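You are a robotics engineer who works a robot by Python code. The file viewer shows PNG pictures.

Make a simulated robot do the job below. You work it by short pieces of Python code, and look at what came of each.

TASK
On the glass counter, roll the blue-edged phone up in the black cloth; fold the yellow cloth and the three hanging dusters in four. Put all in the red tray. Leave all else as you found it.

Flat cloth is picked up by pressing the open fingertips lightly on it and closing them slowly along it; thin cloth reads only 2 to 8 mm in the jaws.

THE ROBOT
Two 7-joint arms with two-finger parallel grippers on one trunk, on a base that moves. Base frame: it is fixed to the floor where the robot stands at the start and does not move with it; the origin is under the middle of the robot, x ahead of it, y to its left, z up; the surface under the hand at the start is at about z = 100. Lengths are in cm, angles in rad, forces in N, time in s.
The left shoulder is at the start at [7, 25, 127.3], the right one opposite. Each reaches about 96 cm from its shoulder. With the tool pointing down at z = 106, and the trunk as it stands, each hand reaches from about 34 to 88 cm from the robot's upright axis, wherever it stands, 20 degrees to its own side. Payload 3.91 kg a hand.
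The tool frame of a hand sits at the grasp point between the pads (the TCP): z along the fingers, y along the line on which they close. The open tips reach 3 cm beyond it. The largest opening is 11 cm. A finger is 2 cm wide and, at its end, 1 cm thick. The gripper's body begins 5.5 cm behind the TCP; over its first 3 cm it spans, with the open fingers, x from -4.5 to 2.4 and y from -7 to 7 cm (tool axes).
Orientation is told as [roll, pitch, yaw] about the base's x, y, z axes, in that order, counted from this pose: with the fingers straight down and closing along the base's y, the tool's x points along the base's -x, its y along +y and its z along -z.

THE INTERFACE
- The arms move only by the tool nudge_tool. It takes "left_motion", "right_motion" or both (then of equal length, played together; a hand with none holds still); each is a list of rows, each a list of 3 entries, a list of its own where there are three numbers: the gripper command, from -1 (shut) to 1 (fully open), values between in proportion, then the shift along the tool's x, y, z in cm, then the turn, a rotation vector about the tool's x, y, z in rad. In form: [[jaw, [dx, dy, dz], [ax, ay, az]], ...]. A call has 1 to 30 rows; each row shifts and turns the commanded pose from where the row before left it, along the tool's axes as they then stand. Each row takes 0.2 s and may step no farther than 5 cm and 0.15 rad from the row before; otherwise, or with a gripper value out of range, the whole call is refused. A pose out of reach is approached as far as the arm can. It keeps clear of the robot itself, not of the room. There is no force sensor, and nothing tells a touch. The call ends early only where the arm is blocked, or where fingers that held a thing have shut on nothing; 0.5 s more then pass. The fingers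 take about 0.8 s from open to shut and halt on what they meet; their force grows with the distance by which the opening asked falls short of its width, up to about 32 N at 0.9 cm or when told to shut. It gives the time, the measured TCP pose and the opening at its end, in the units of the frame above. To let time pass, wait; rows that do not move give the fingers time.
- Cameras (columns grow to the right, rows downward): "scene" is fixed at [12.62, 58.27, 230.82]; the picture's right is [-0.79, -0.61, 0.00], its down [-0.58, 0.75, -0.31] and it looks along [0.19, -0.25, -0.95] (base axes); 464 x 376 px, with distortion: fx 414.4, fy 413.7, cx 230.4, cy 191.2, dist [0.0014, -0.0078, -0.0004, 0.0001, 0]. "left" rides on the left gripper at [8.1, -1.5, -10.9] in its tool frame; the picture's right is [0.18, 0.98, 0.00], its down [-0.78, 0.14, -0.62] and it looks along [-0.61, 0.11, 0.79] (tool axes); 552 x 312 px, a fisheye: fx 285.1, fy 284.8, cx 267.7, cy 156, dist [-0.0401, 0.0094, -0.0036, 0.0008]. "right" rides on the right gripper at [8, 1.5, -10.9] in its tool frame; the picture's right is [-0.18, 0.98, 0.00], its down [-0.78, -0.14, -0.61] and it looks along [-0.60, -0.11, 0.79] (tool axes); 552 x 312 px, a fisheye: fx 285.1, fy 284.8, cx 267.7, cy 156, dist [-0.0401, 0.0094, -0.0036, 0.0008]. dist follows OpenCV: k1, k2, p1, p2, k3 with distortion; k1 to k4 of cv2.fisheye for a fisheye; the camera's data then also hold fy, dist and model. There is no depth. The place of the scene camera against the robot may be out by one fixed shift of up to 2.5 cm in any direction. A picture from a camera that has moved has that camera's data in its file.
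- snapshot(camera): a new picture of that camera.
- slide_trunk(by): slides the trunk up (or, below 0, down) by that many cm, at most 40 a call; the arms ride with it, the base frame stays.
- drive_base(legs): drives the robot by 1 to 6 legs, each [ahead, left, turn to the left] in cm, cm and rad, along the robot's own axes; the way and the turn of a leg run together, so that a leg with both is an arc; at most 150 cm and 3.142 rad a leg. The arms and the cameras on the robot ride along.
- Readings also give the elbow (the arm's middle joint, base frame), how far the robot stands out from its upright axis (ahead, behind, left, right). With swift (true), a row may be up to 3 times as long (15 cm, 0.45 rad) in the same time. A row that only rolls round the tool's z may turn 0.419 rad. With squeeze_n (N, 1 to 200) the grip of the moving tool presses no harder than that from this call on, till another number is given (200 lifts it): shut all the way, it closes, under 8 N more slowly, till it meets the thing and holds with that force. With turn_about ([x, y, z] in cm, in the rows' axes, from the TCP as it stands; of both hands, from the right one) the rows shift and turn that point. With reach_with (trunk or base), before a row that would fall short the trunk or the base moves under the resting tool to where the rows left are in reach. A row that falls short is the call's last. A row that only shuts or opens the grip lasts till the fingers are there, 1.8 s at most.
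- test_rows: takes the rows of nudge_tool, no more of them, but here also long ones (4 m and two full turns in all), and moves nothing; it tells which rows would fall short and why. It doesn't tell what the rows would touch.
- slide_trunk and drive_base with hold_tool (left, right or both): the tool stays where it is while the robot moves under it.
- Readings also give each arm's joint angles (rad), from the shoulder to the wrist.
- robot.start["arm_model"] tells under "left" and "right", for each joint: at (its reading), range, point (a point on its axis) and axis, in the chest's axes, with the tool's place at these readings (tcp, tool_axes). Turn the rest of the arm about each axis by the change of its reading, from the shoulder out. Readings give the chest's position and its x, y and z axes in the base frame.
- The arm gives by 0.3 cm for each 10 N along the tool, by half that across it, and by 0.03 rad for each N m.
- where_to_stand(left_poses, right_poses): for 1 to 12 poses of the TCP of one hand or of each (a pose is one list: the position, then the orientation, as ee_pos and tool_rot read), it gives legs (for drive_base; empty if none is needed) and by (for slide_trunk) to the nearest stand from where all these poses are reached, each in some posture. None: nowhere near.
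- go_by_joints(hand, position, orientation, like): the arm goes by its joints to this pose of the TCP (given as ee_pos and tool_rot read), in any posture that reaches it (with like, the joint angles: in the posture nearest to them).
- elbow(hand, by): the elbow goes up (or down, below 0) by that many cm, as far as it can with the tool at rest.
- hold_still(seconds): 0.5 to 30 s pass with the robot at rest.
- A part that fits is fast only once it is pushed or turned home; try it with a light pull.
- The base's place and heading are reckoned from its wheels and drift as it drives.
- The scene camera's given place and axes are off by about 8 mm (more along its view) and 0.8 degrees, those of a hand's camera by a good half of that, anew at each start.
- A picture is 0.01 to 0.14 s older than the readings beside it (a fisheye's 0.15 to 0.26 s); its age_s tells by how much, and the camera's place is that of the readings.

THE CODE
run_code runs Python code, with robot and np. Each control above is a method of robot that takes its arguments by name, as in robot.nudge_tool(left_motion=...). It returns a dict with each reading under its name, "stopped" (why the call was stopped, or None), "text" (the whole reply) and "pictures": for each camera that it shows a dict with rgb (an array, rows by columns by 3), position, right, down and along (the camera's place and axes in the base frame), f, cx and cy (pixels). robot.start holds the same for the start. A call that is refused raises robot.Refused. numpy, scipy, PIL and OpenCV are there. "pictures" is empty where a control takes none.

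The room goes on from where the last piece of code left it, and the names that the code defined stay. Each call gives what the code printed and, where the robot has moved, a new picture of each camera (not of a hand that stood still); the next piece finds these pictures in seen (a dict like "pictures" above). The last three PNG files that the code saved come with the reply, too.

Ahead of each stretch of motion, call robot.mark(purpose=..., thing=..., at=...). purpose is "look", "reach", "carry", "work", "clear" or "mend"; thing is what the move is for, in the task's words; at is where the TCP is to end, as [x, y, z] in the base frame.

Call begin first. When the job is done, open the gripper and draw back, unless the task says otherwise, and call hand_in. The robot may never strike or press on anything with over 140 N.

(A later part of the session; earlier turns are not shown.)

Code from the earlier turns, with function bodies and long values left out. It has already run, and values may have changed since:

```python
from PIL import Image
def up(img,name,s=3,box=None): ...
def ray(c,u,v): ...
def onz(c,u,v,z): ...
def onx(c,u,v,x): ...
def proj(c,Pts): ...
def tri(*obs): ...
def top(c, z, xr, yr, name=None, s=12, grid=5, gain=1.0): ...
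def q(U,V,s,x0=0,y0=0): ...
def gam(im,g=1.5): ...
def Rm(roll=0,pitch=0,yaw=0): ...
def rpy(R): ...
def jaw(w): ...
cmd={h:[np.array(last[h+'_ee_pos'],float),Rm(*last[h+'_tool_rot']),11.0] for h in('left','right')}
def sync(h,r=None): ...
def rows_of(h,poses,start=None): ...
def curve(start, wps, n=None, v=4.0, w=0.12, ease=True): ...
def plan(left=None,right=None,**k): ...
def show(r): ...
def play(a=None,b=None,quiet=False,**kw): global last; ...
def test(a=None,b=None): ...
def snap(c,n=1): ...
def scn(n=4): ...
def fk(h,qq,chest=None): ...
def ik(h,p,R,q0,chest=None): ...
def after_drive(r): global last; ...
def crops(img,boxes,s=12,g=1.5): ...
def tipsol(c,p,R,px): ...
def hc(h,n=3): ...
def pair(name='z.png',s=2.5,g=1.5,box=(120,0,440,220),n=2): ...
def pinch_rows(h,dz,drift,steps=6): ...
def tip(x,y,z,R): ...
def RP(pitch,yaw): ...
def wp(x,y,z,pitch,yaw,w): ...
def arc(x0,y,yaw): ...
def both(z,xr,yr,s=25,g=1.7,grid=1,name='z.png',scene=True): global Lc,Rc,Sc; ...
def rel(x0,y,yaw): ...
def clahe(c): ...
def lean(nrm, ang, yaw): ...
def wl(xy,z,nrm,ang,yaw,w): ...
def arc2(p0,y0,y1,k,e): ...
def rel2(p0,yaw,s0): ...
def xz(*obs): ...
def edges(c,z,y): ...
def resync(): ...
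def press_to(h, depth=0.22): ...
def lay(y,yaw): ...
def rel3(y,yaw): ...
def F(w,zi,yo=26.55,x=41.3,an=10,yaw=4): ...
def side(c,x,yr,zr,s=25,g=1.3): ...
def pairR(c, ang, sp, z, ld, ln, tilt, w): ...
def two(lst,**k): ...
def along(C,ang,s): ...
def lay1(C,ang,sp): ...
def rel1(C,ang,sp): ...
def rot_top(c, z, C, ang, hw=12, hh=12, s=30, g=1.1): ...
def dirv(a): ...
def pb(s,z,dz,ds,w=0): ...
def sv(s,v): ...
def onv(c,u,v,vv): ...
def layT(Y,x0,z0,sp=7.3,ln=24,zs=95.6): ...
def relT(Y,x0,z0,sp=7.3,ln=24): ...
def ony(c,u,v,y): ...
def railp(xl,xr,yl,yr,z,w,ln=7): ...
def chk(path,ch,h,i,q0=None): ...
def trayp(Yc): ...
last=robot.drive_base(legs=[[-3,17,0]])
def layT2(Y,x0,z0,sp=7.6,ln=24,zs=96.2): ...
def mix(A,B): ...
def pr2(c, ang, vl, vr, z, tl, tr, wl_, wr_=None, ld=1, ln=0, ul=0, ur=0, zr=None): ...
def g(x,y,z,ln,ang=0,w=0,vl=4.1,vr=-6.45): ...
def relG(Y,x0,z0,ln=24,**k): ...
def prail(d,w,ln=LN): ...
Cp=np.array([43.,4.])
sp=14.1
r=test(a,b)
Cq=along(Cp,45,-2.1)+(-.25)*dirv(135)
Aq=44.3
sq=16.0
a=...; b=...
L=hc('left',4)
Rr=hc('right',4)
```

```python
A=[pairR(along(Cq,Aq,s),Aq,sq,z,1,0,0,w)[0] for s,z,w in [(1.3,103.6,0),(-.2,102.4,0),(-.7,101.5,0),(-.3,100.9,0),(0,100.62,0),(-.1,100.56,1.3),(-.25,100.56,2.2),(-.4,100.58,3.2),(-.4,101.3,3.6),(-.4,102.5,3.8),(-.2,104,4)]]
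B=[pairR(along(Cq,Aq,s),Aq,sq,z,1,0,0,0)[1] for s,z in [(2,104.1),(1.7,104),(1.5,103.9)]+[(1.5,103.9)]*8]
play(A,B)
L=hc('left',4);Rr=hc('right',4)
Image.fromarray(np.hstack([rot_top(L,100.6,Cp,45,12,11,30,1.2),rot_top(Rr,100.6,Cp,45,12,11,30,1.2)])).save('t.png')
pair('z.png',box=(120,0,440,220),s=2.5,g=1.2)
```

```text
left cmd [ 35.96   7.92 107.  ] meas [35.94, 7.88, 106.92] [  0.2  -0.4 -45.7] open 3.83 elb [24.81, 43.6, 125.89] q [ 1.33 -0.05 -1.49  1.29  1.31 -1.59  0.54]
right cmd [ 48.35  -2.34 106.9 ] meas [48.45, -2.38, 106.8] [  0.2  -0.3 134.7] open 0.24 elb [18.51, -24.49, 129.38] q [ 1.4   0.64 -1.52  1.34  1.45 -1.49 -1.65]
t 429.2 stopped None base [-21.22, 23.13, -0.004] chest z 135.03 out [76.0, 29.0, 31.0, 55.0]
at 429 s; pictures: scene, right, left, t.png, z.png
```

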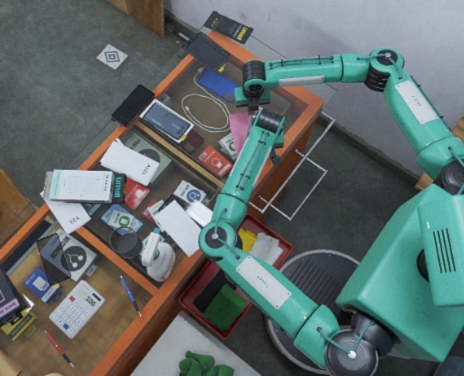

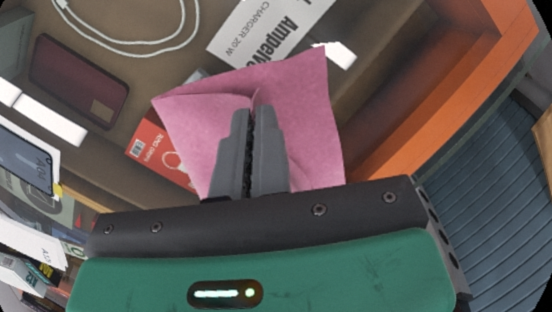

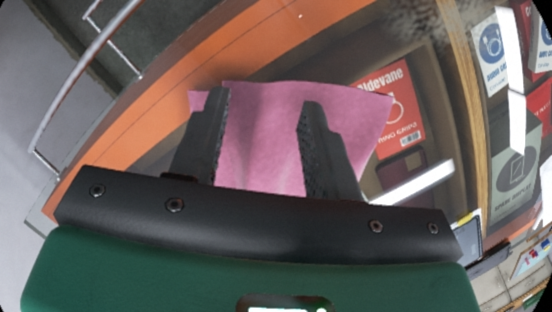

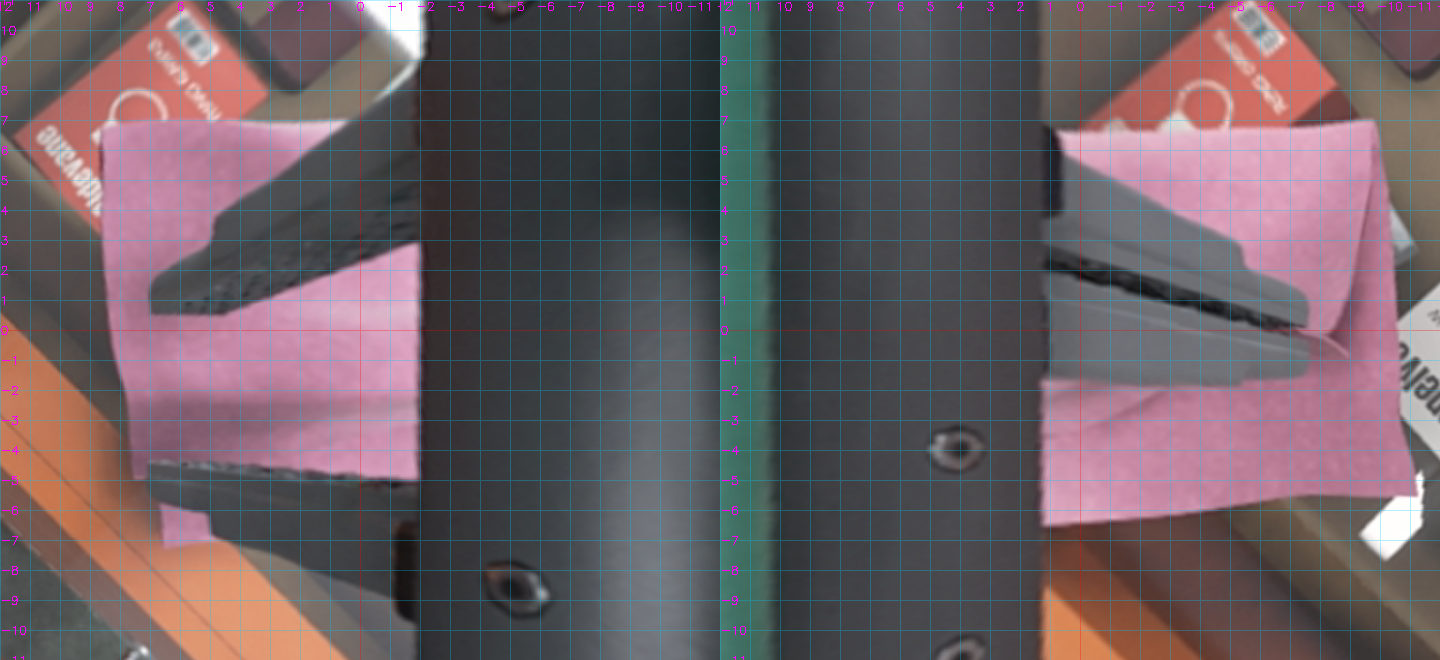

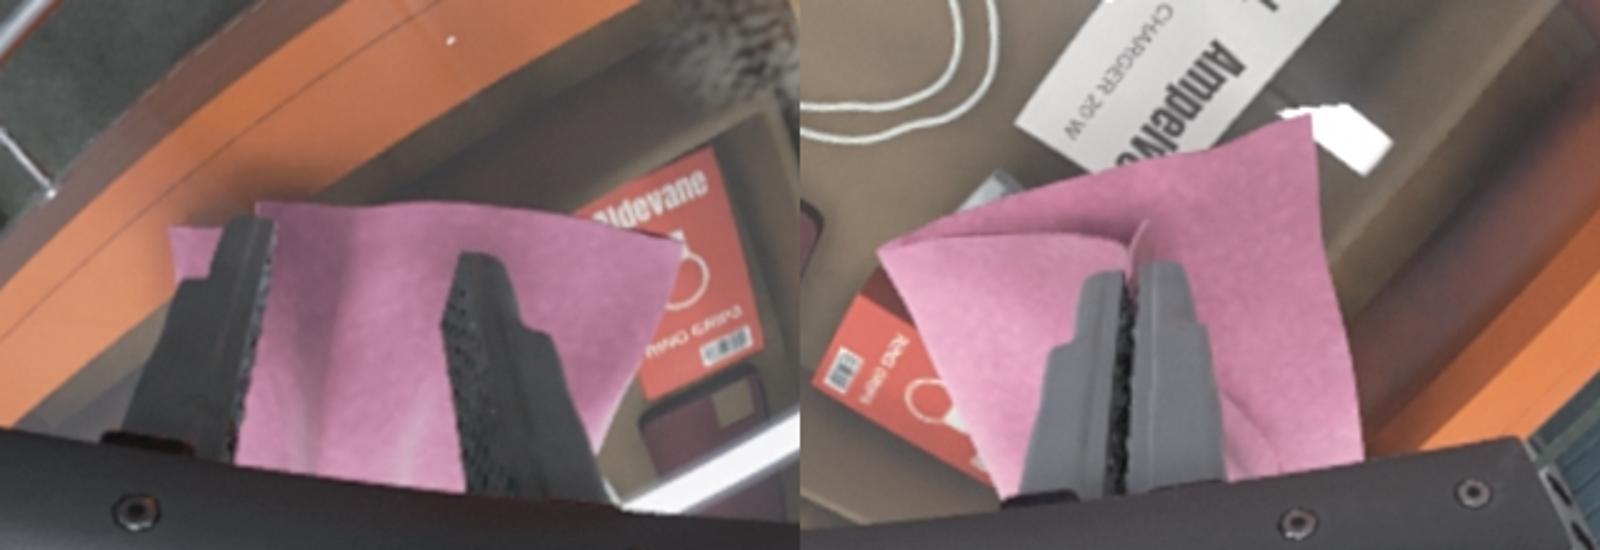

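```python
def one(h,u,v,z,ang,ln,w,C=Cp,A0=45):
    c=C+u*dirv(A0)+v*dirv(A0+90)
    return pairR(c,ang,0,z,1,ln,0,w)[0 if h=='left' else 1]
B=[one('right',*x) for x in [(-.8,-8.9,103.8,46,0,0),(-1.5,-9.4,103.3,47,0,0),(-2.3,-9.5,102.6,48,3,0),(-2.8,-9.5,101.9,48,7,0),(-2.5,-9.45,101.2,48,6,0),(-2.1,-9.4,100.8,48,0,0),(-2.2,-9.4,100.64,48,0,1.3),(-2.35,-9.4,100.62,48,0,2.1),(-2.5,-9.4,100.64,48,0,3.0),(-2.55,-9.4,101.3,48,0,3.5),(-2.5,-9.3,102.5,48,0,3.8),(-2.3,-9,104,47,0,4)]]
play(None,B)
L=hc('left',4);Rr=hc('right',4)
Image.fromarray(np.hstack([rot_top(L,100.6,Cp,45,12,11,30,1.2),rot_top(Rr,100.6,Cp,45,12,11,30,1.2)])).save('t.png')
pair('z.png',box=(120,0,440,220),s=2.5,g=1.2)
```

```text
left cmd [ 35.96   7.92 107.  ] meas [35.97, 7.86, 106.89] [  0.2  -0.4 -45.7] open 3.83 elb [24.81, 43.6, 125.89] q [ 1.33 -0.05 -1.49  1.29  1.31 -1.58  0.54]
right cmd [ 47.74  -3.99 107.  ] meas [47.85, -4.02, 106.9] [ -0.2   0.  137.2] open 4.08 elb [17.59, -25.78, 129.6] q [ 1.4   0.68 -1.52  1.37  1.44 -1.48 -1.7 ]
t 432.1 stopped None base [-21.22, 23.13, -0.004] chest z 135.14 out [76.0, 29.0, 31.0, 56.0]
at 432 s; pictures: scene, right, t.png, z.png
```

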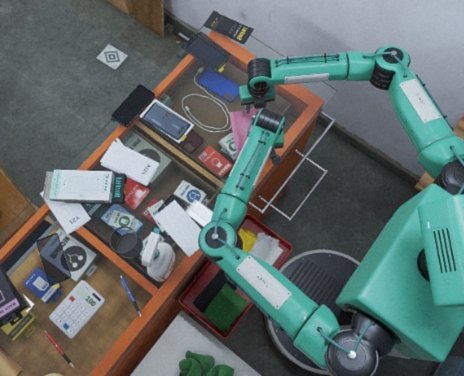

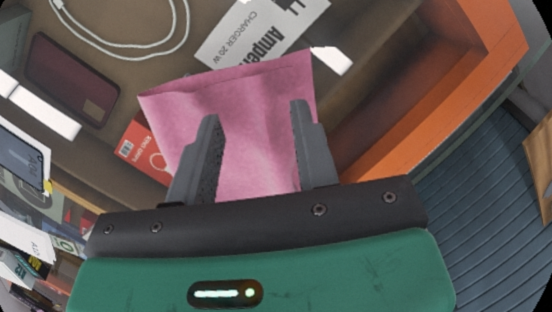

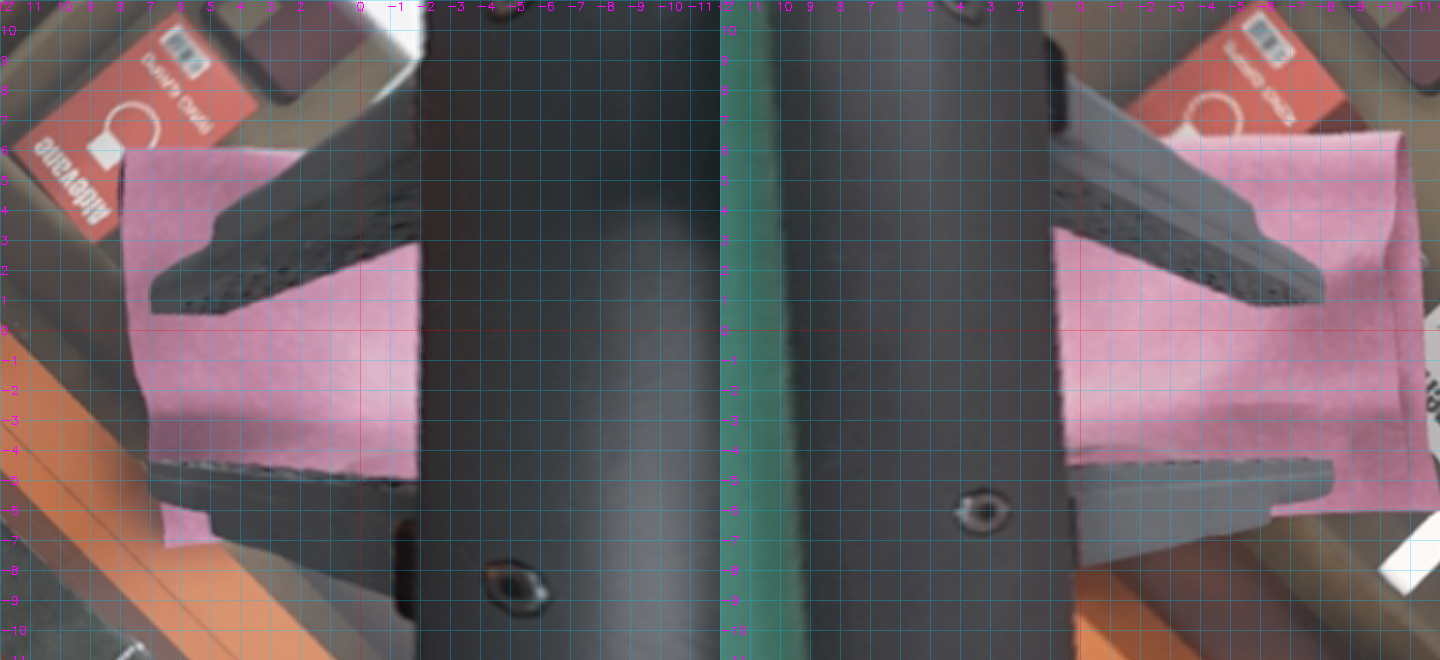

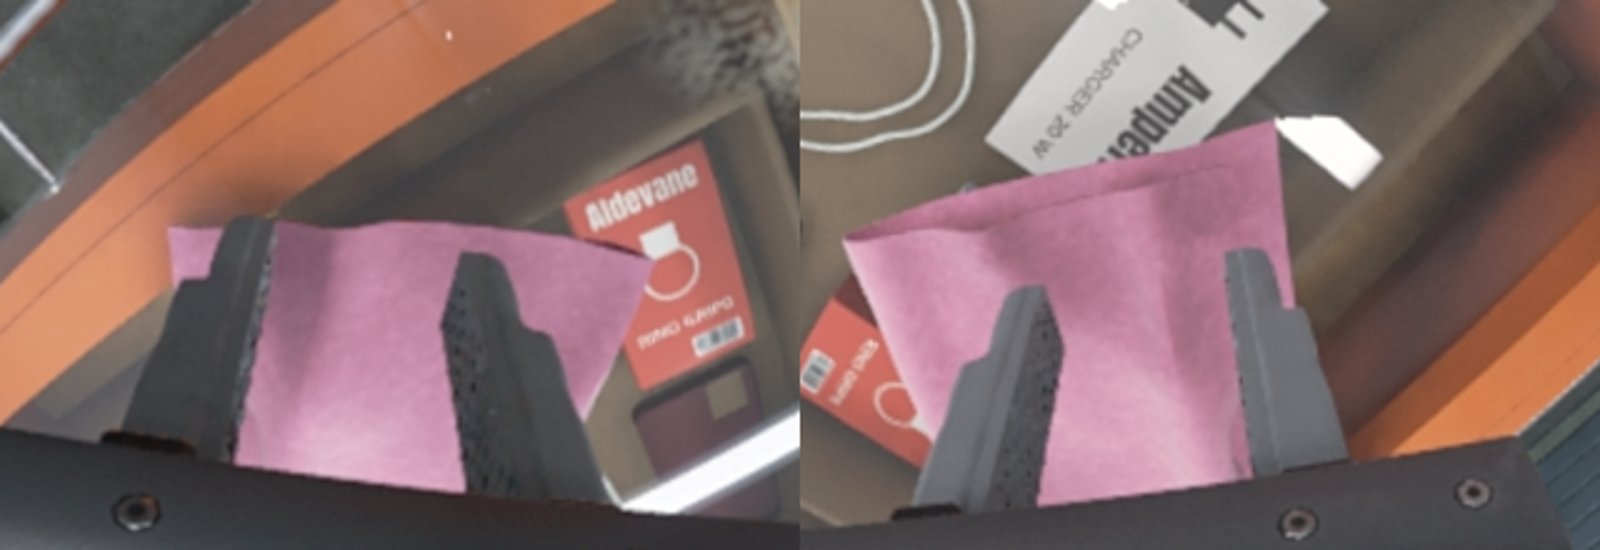

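```python
Cs=Cp+(-.1)*dirv(45)+(-2.1)*dirv(135);As=-41
robot.mark(purpose='reach',thing='pink duster',at=[47.3,5.8,103.6])
pth=[pr2(along(Cs,45,-1.6),22,7,-6.8,105.3,5,0,4.8),pr2(along(Cs,45,-.6),-10,5.3,-6.4,105,10,0,5.6),pr2(Cs,As,4.2,-6.3,103,12,0,6.2)]
a,b=two(pth,v=3.5,w=.135);print(len(a));r=test(a,b)
if 'every row' in r['text']: play(a,b)
L=hc('left',5);Rr=hc('right',5)
Image.fromarray(np.hstack([rot_top(L,100.6,Cs,As,10,12,34,1.1),rot_top(Rr,100.6,Cs,As,10,12,34,1.1)])).save('t.png')
up(gam(Rr['rgb'],1.1),'r.png',4.5,box=(90,20,420,200))
```

```text
13
every row is in reach
left cmd [ 47.58   6.08 105.93] meas [47.51, 5.95, 105.91] [ 1.000e-01 -1.190e+01 -1.315e+02] open 6.13 elb [23.18, 35.1, 127.51] q [ 1.36 -0.27 -1.41  0.56  1.49 -1.49 -1.48]
right cmd [ 40.28  -2.31 106.  ] meas [40.35, -2.37, 106.0] [ 0.2 -0.2 49.4] open 6.18 elb [14.5, -29.09, 128.3] q [ 1.33  0.79 -1.49  1.66  1.4  -1.5   0.01]
t 436.2 stopped None base [-21.22, 23.13, -0.004] chest z 135.04 out [77.0, 29.0, 32.0, 60.0]
at 436 s; pictures: scene, right, left, t.png, r.png
```

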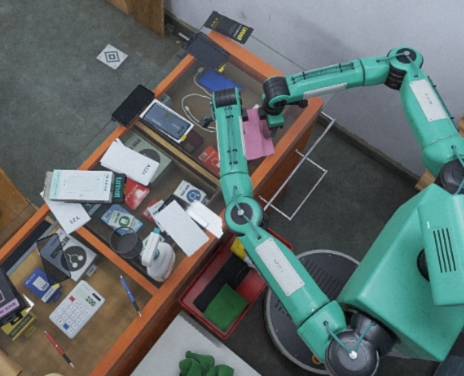

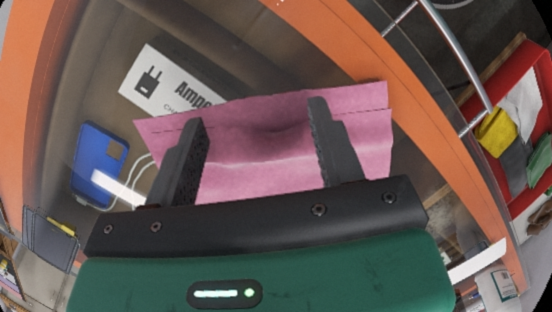

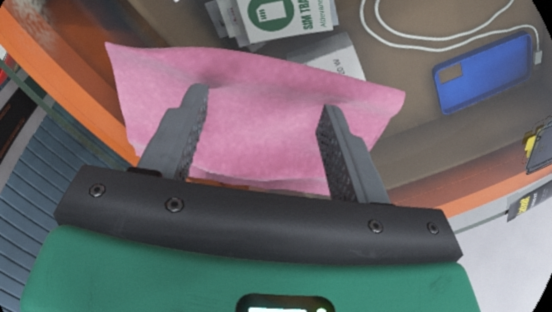

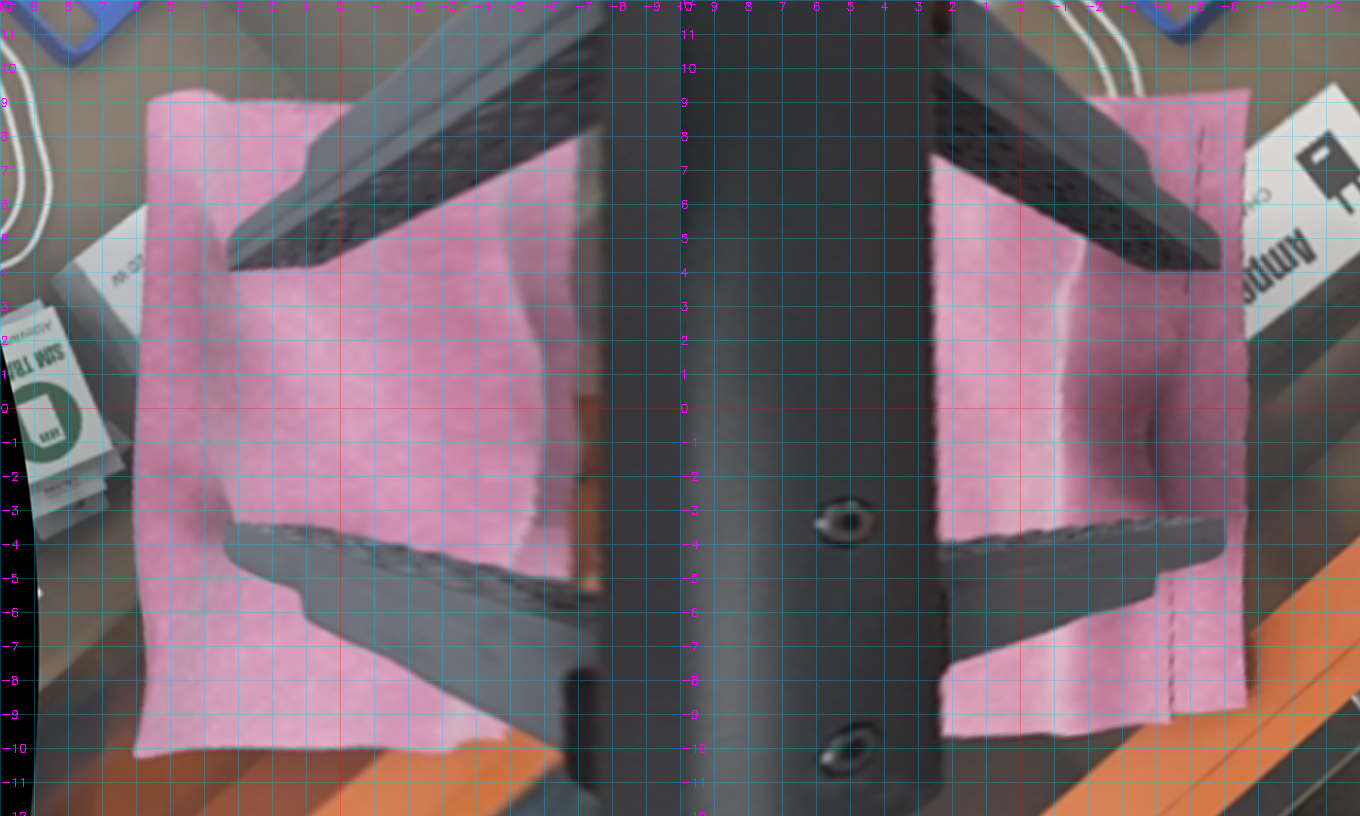

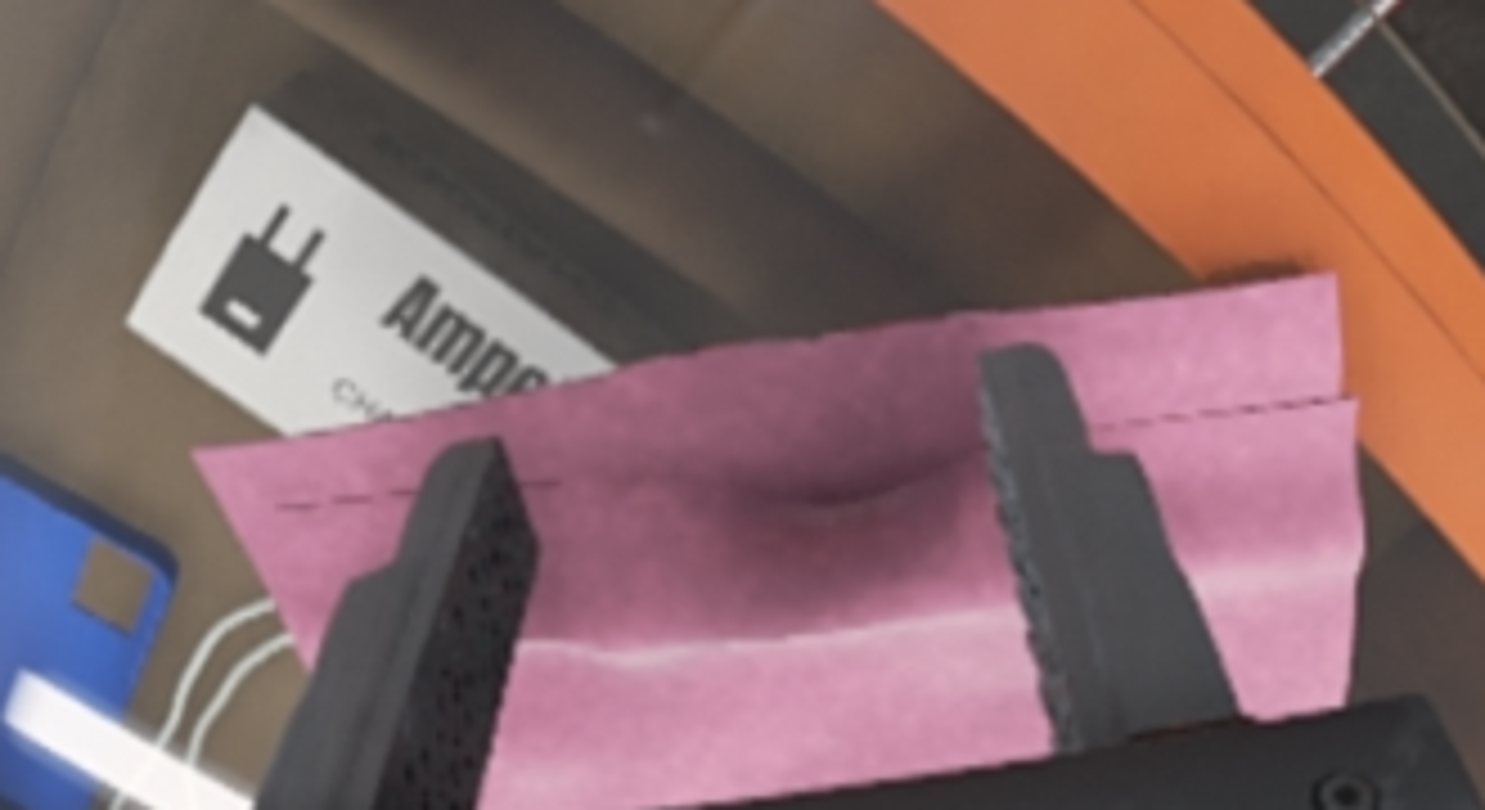

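```python
As2=-39.5;Cs2=along(Cs,As,-.2)
a,b=two([pr2(Cs2,As2,3.85,-6.15,101.4,12,-1.5,6.0),pr2(Cs2,As2,3.85,-6.15,100.55,12,-1.5,6.0,zr=100.42)],n=3)
play(a,b)
ok=last['left_ee_pos'][2]-cmd['left'][0][2]>.08 and last['right_ee_pos'][2]-cmd['right'][0][2]>.08
pair('y.png',box=(100,20,440,220),s=2.35,g=1.2)
if ok:
    robot.mark(purpose='work',thing='pink duster',at=[47.1,6,103.6])
    play(pinch_rows('left',-.04,[0,0,.12],10),pinch_rows('right',-.06,[0,0,.1],10))
    pair('z.png',box=(100,20,440,220),s=2.35,g=1.2)
```

```text
left cmd [ 47.11   6.03 103.48] meas [46.97, 5.95, 103.62] [ 1.000e-01 -1.200e+01 -1.299e+02] open 5.83 elb [22.88, 35.21, 126.19] q [ 1.32 -0.27 -1.41  0.57  1.46 -1.46 -1.45]
right cmd [ 40.4   -2.11 103.42] meas [40.45, -2.11, 103.57] [ 0.1  1.3 50.8] open 5.89 elb [15.0, -28.3, 127.2] q [ 1.31  0.76 -1.51  1.63  1.37 -1.48 -0.02]
t 437.6 stopped None base [-21.22, 23.13, -0.004] chest z 135.04 out [76.0, 29.0, 32.0, 59.0]
left cmd [ 47.11   6.03 103.56] meas [47.05, 5.95, 103.63] [   0.3  -12.  -130. ] open 0.38 elb [23.0, 35.31, 126.09] q [ 1.32 -0.27 -1.41  0.57  1.46 -1.46 -1.45]
right cmd [ 40.4   -2.11 103.46] meas [40.47, -2.1, 103.58] [ 0.3  1.2 50.5] open 0.24 elb [15.0, -28.4, 127.19] q [ 1.3   0.76 -1.5   1.63  1.37 -1.48 -0.02]
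t 441.5 stopped None base [-21.22, 23.13, -0.004] chest z 135.03 out [76.0, 29.0, 32.0, 59.0]
at 441 s; pictures: scene, right, left, y.png, z.png
```

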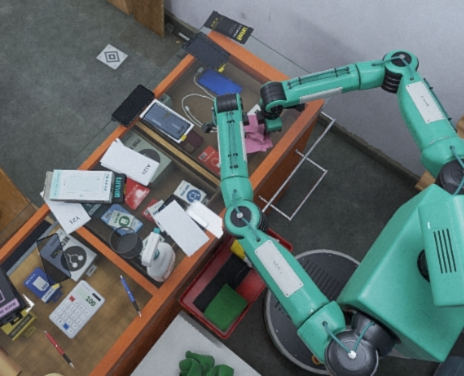

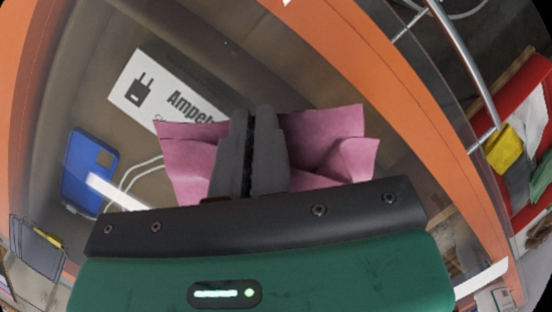

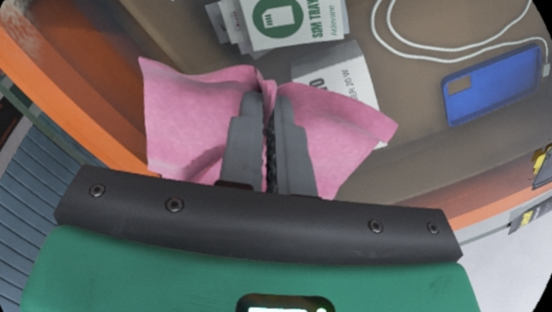

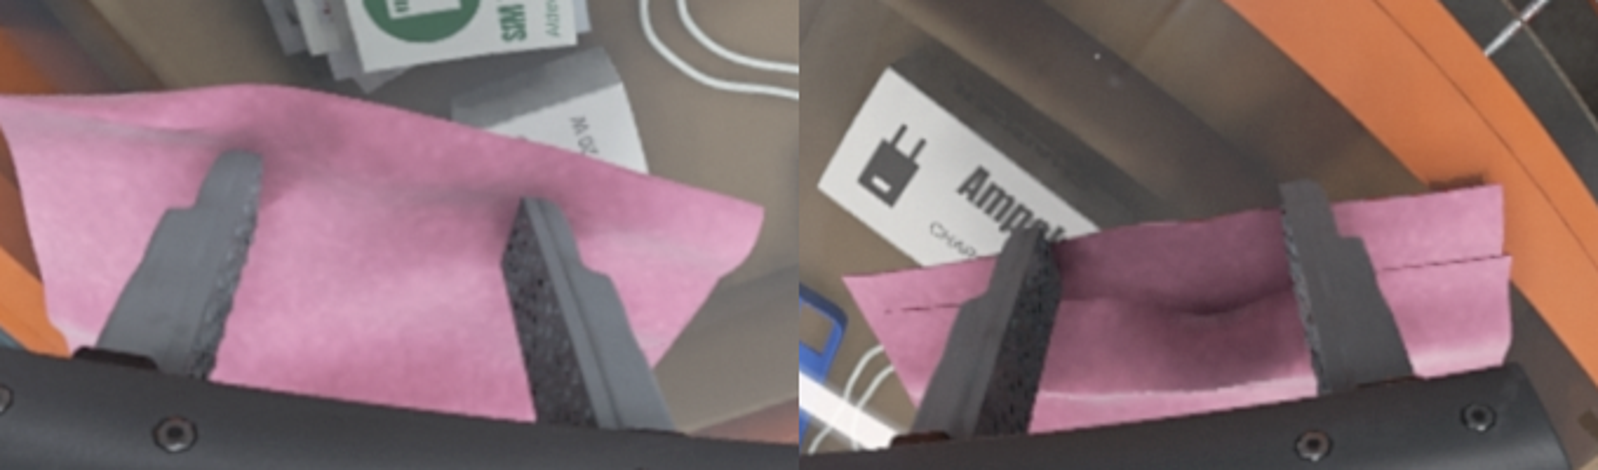

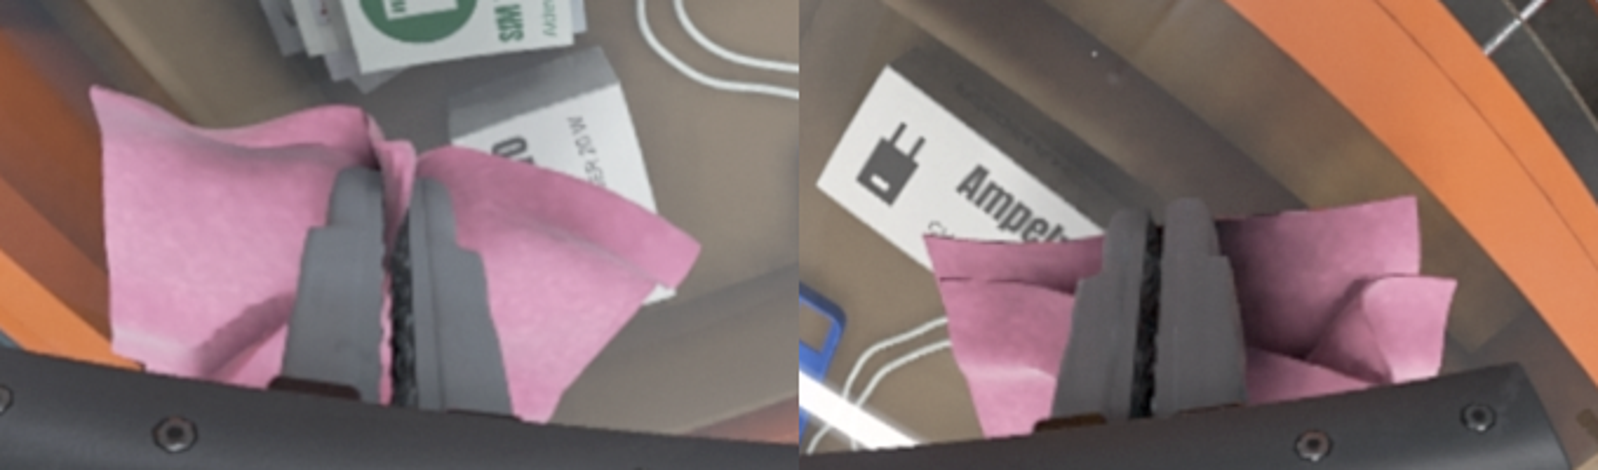

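```python
a,b=two([pr2(Cs2,As2,3.85,-6.15,101.6,12,-1.5,0),pr2(Cs2,As2,3.85,-6.15,104,12,-1.5,0),pr2(Cs2+[-.8,2],-34,3.9,-6.2,109.5,12,0,0)],v=1.8)
play(a,b)
pair('z.png',box=(130,0,400,200),s=2.95,g=1.2)
c=scn(4); up(gam(c['rgb'],1.2),'s.png',8,box=(200,70,310,180))
```

```text
left cmd [ 45.99   8.33 112.43] meas [46.02, 8.21, 112.35] [   0.   -12.1 -124.4] open 0.32 elb [25.09, 41.1, 129.8] q [ 1.43 -0.12 -1.39  0.87  1.53 -1.54 -1.2 ]
right cmd [ 40.    -0.56 112.5 ] meas [40.1, -0.61, 112.43] [ 0.2  0.1 56.1] open 0.24 elb [15.5, -28.59, 130.99] q [ 1.42  0.77 -1.46  1.7   1.47 -1.6  -0.06]
t 444.2 stopped None base [-21.22, 23.13, -0.004] chest z 135.15 out [75.0, 29.0, 31.0, 59.0]
at 445 s; pictures: scene, right, left, z.png, s.png
```

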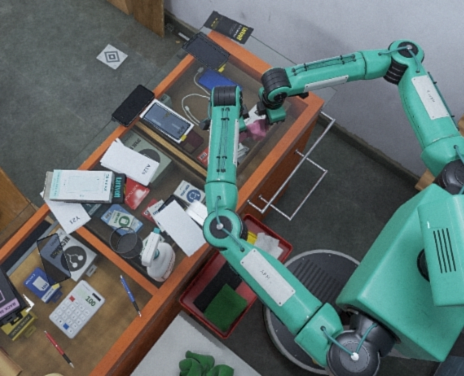

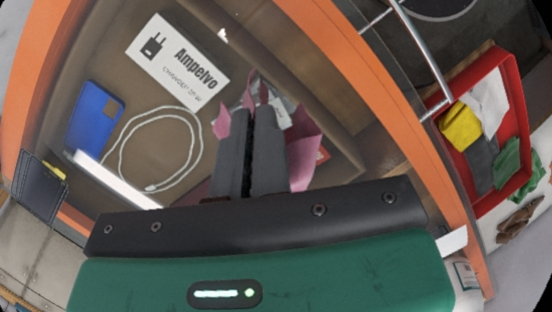

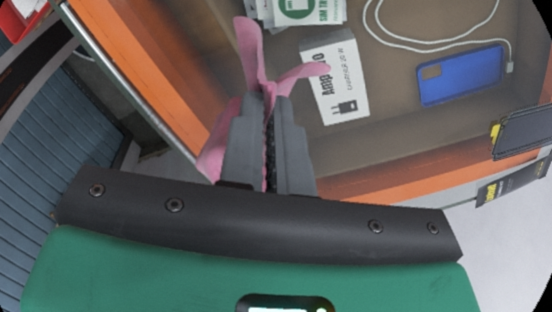

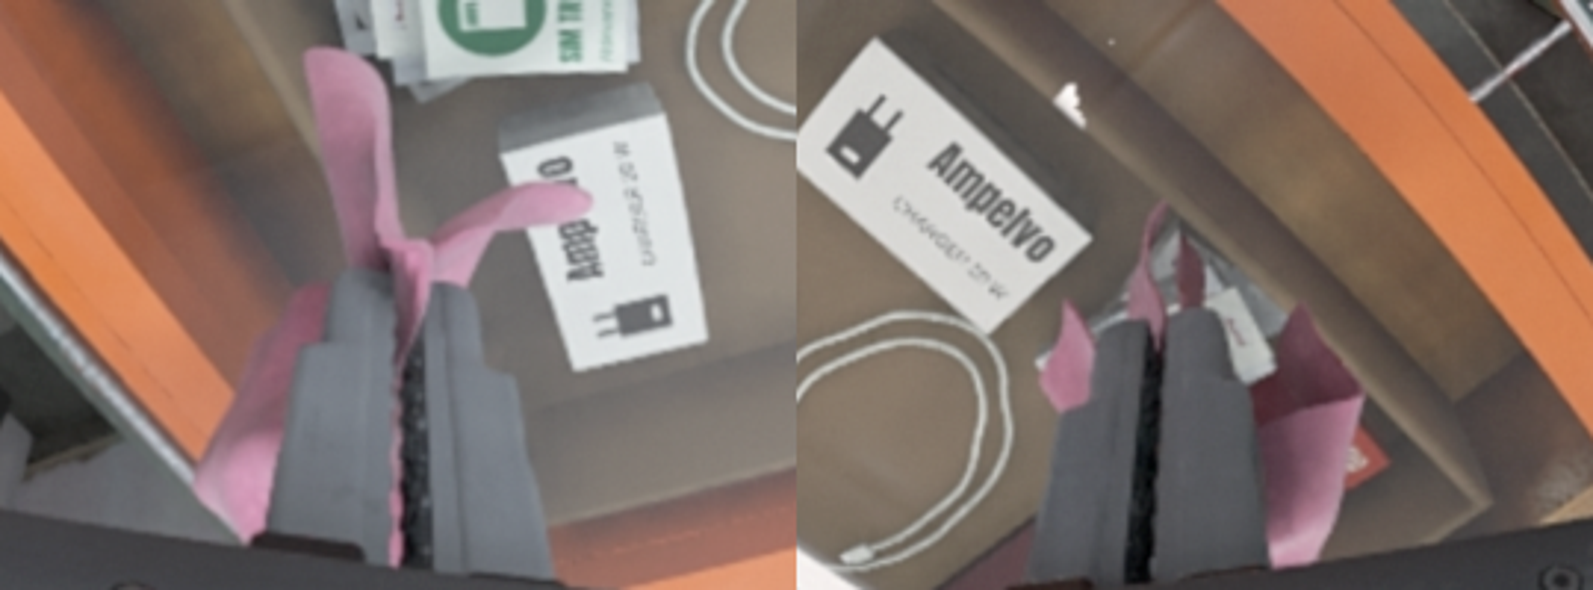

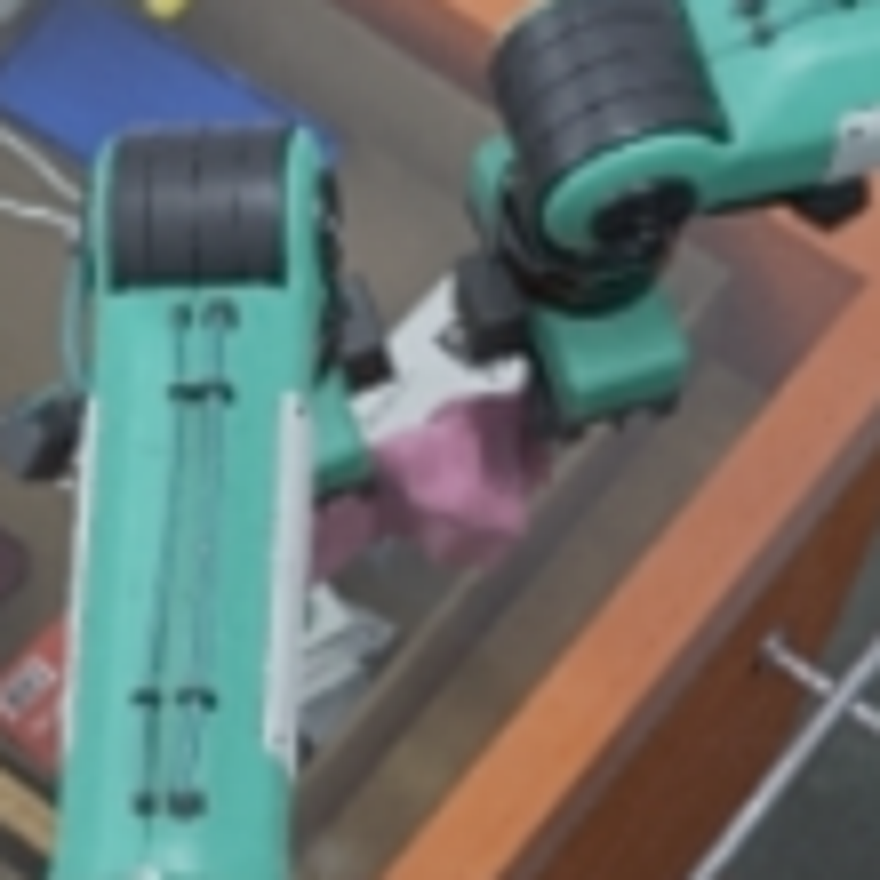

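```python
L=hc('left',5);Rr=hc('right',5)
Cn=Cs2+[-.8,2];ex=np.r_[dirv(-34),0];ey=np.r_[dirv(56),0]
def loc(t): p=t[0]-np.r_[Cn,0];return np.round([p@ex,p@ey,p[2]],1),t[1]
print('bulge',loc(tri((L,196,165),(Rr,321.5,134))))
for vv in(-3,-4,-5):print(vv,'near outer corner',onv(Rr,300.8,103.4,vv),'far outer',onv(Rr,221.5,101,vv))
for vv in(-6,-6.7):print(vv,'inner',onv(Rr,255,69,vv),onv(Rr,261,79,vv))
for vv in(5,6):print(vv,'fold',onv(L,240,17,vv),onv(L,330,68,vv))
up(gam(L['rgb'],1.3),'l.png',6,box=(180,0,350,200));up(gam(Rr['rgb'],1.4),'r.png',7,box=(195,55,345,200))
```

```text
bulge (array([ -3.9,  -3.7, 108.2]), [0.07, 0.07])
-3 near outer corner [ -2.96  -3.   102.21] far outer [ 4.46 -3.   99.08]
-4 near outer corner [ -2.88  -4.   104.11] far outer [  3.89  -4.   101.24]
-5 near outer corner [ -2.81  -5.   106.  ] far outer [  3.31  -5.   103.41]
-6 inner [  0.49  -6.   100.11] [-1.0000e-01 -6.0000e+00  1.0274e+02]
-6.7 inner [  0.27  -6.7  102.09] [ -0.26  -6.7  104.49]
5 fold [ -2.39   5.   100.03] [  4.02   5.   105.74]
6 fold [ -2.22   6.   102.44] [  3.46   6.   107.49]
at 445 s; pictures: l.png, r.png
```

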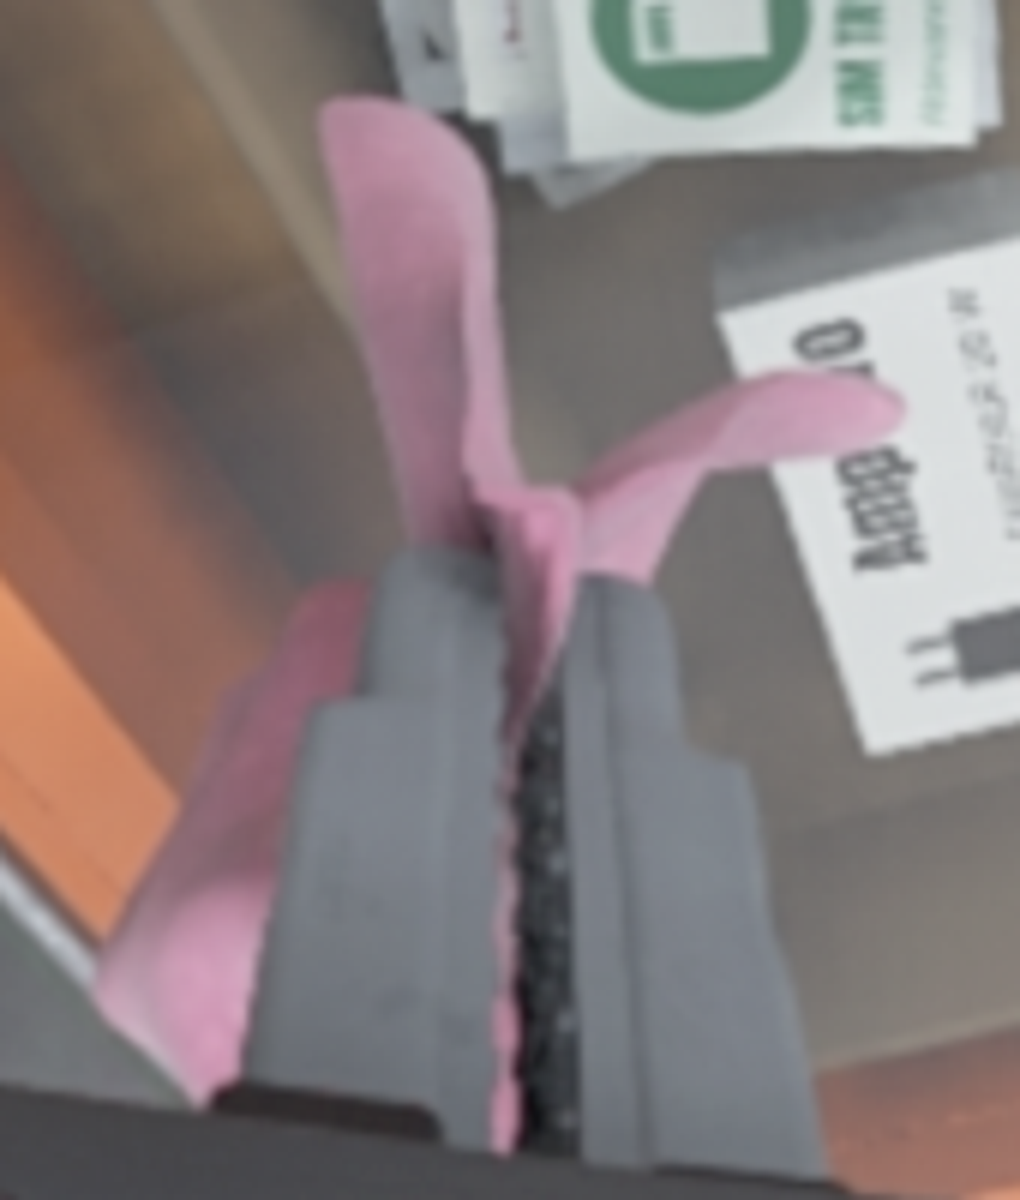

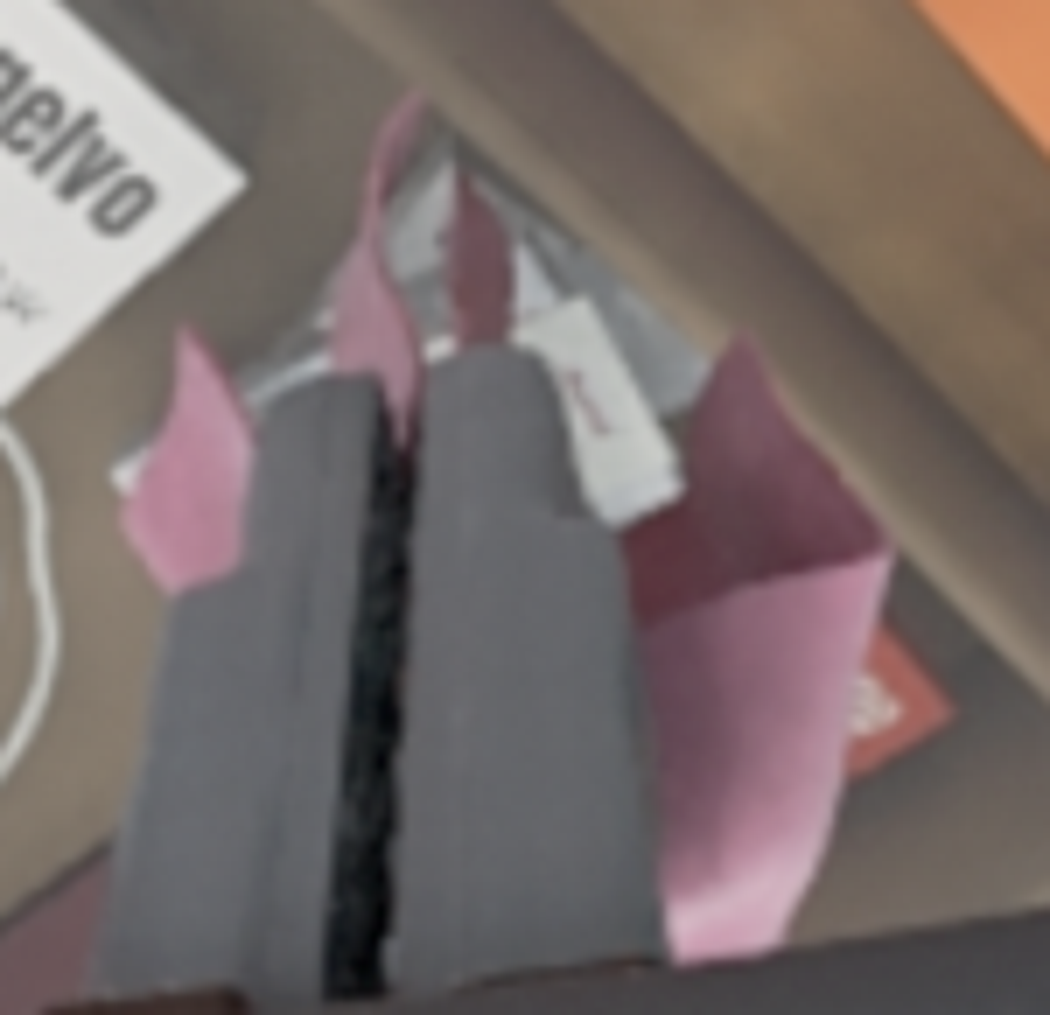

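```python
robot.mark(purpose='carry',thing='pink duster',at=[13,50.3,92.3])
Y=45.8
def g(x,y,z,ln,ang=0,w=0,dl=0): return pr2((x,y),ang,3.9,-6.2,z+dl,12,0,w,ld=-1,ln=ln,zr=z)
pth=[g(33,20,110.5,2,-16),g(25,37,106.5,14,-3),g(25.3,Y,97.8,26)]
a,b=two(pth,v=4.2);print(len(a));r=test(a,b)
if 'every row' in r['text']: play(a,b)
L=hc('left',3);Rr=hc('right',3)
up(gam(np.vstack([L['rgb'][:230,80:480],Rr['rgb'][:230,80:480]]),1.4),'z.png',2.6)
```

```text
14
every row is in reach
left cmd [ 24.01  50.32 100.44] meas [24.25, 50.27, 100.16] [ 26.5 -11.1 -95.7] open 0.3 elb [-2.21, 85.21, 126.5] q [ 0.92  1.25 -1.45  2.3   0.72 -0.96 -0.38]
right cmd [ 23.98  39.6  100.5 ] meas [23.87, 39.49, 100.51] [-25.6  -0.1  90.4] open 0.24 elb [24.09, 4.01, 125.1] q [ 1.33 -0.11 -1.82  1.71  0.86 -1.53  0.34]
t 448.6 stopped None base [-21.22, 23.13, -0.004] chest z 135.04 out [53.0, 29.0, 70.0, 31.0]
at 449 s; pictures: scene, right, left, z.png
```

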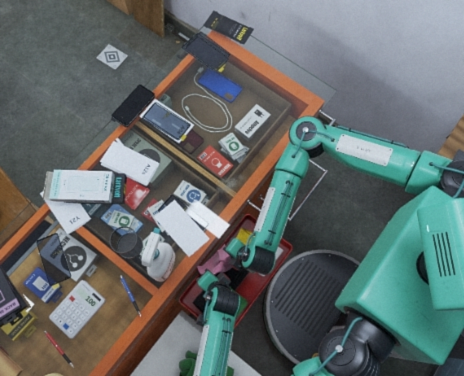

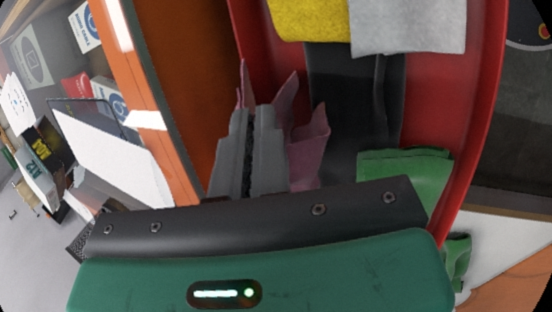

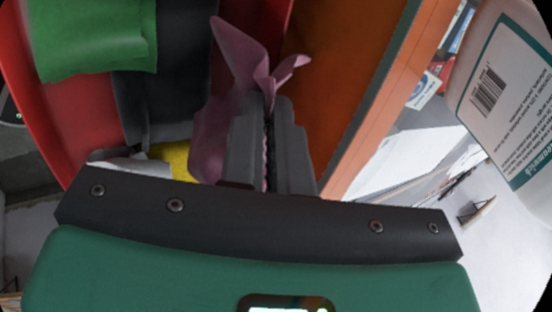

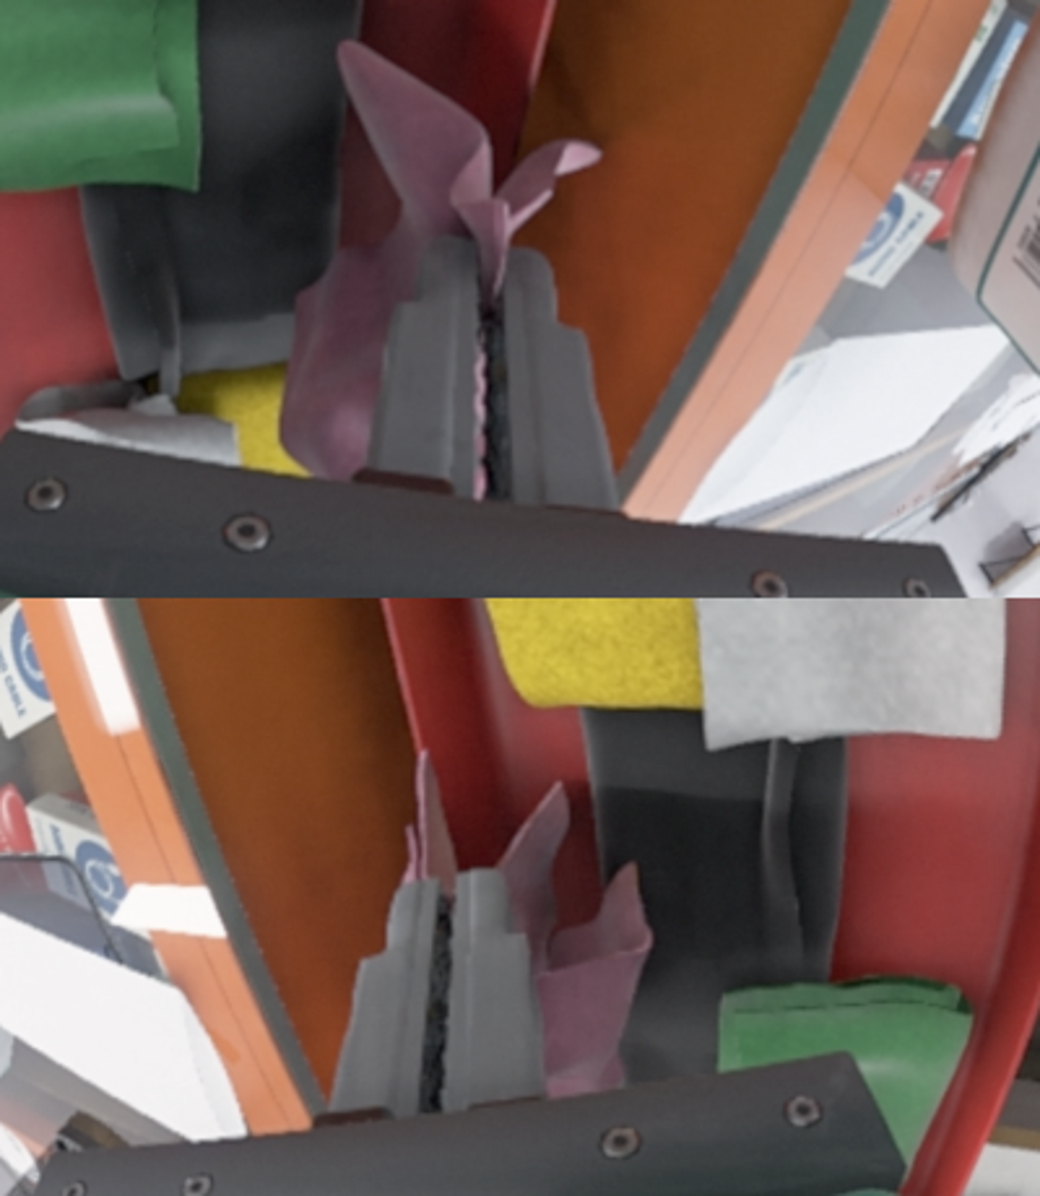

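```python
Cn=np.array([25.3,Y]);ex=np.array([1.,0,0]);ey=np.array([0,1.,0])
print('near outer corner',tri((L,80+328/2.6,272/2.6),(Rr,323,101.5)),[onv(Rr,323,101.5,v) for v in(-3.5,-4.5)])
print('bulge',tri((L,80+282/2.6,435/2.6),(Rr,80+648/2.6,(945-598)/2.6)))
print('fold near',[onv(L,213,16.5,v) for v in(5.3,6)],'far',onv(L,80+600/2.6,155/2.6,5.6))
print('inner near',onv(Rr,80+558/2.6,(783-598)/2.6,-6.5),'inner far',onv(Rr,80+423/2.6,(750-598)/2.6,-6.5))
print('green corner',tri((L,80+197/2.6,190/2.6),(Rr,80+720/2.6,(992-598)/2.6)),'white corner',tri((L,80+236/2.6,422/2.6),(Rr,80+706/2.6,(750-598)/2.6)),tri((L,80+18/2.6,422/2.6),(Rr,80+1000/2.6,(737-598)/2.6)))
```

```text
near outer corner (array([24.31, 43.05, 89.01]), [0.44, 0.44]) [array([-1.85, -3.5 , 90.24]), array([-2.44, -4.5 , 92.01])]
bulge (array([21.74, 42.17, 94.74]), [0.04, 0.04])
fold near [array([-0.18,  5.3 , 88.23]), array([-0.64,  6.  , 89.8 ])] far [ 3.86  5.6  95.65]
inner near [-0.11 -6.5  91.17] inner far [ 6.24 -6.5  88.22]
green corner (array([20.62, 47.52, 89.56]), [0.09, 0.09]) white corner (array([20.8 , 38.2 , 90.83]), [0.01, 0.01]) (array([12.08, 37.72, 88.02]), [0.02, 0.02])
at 449 s; pictures: none, as the robot has not moved
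```

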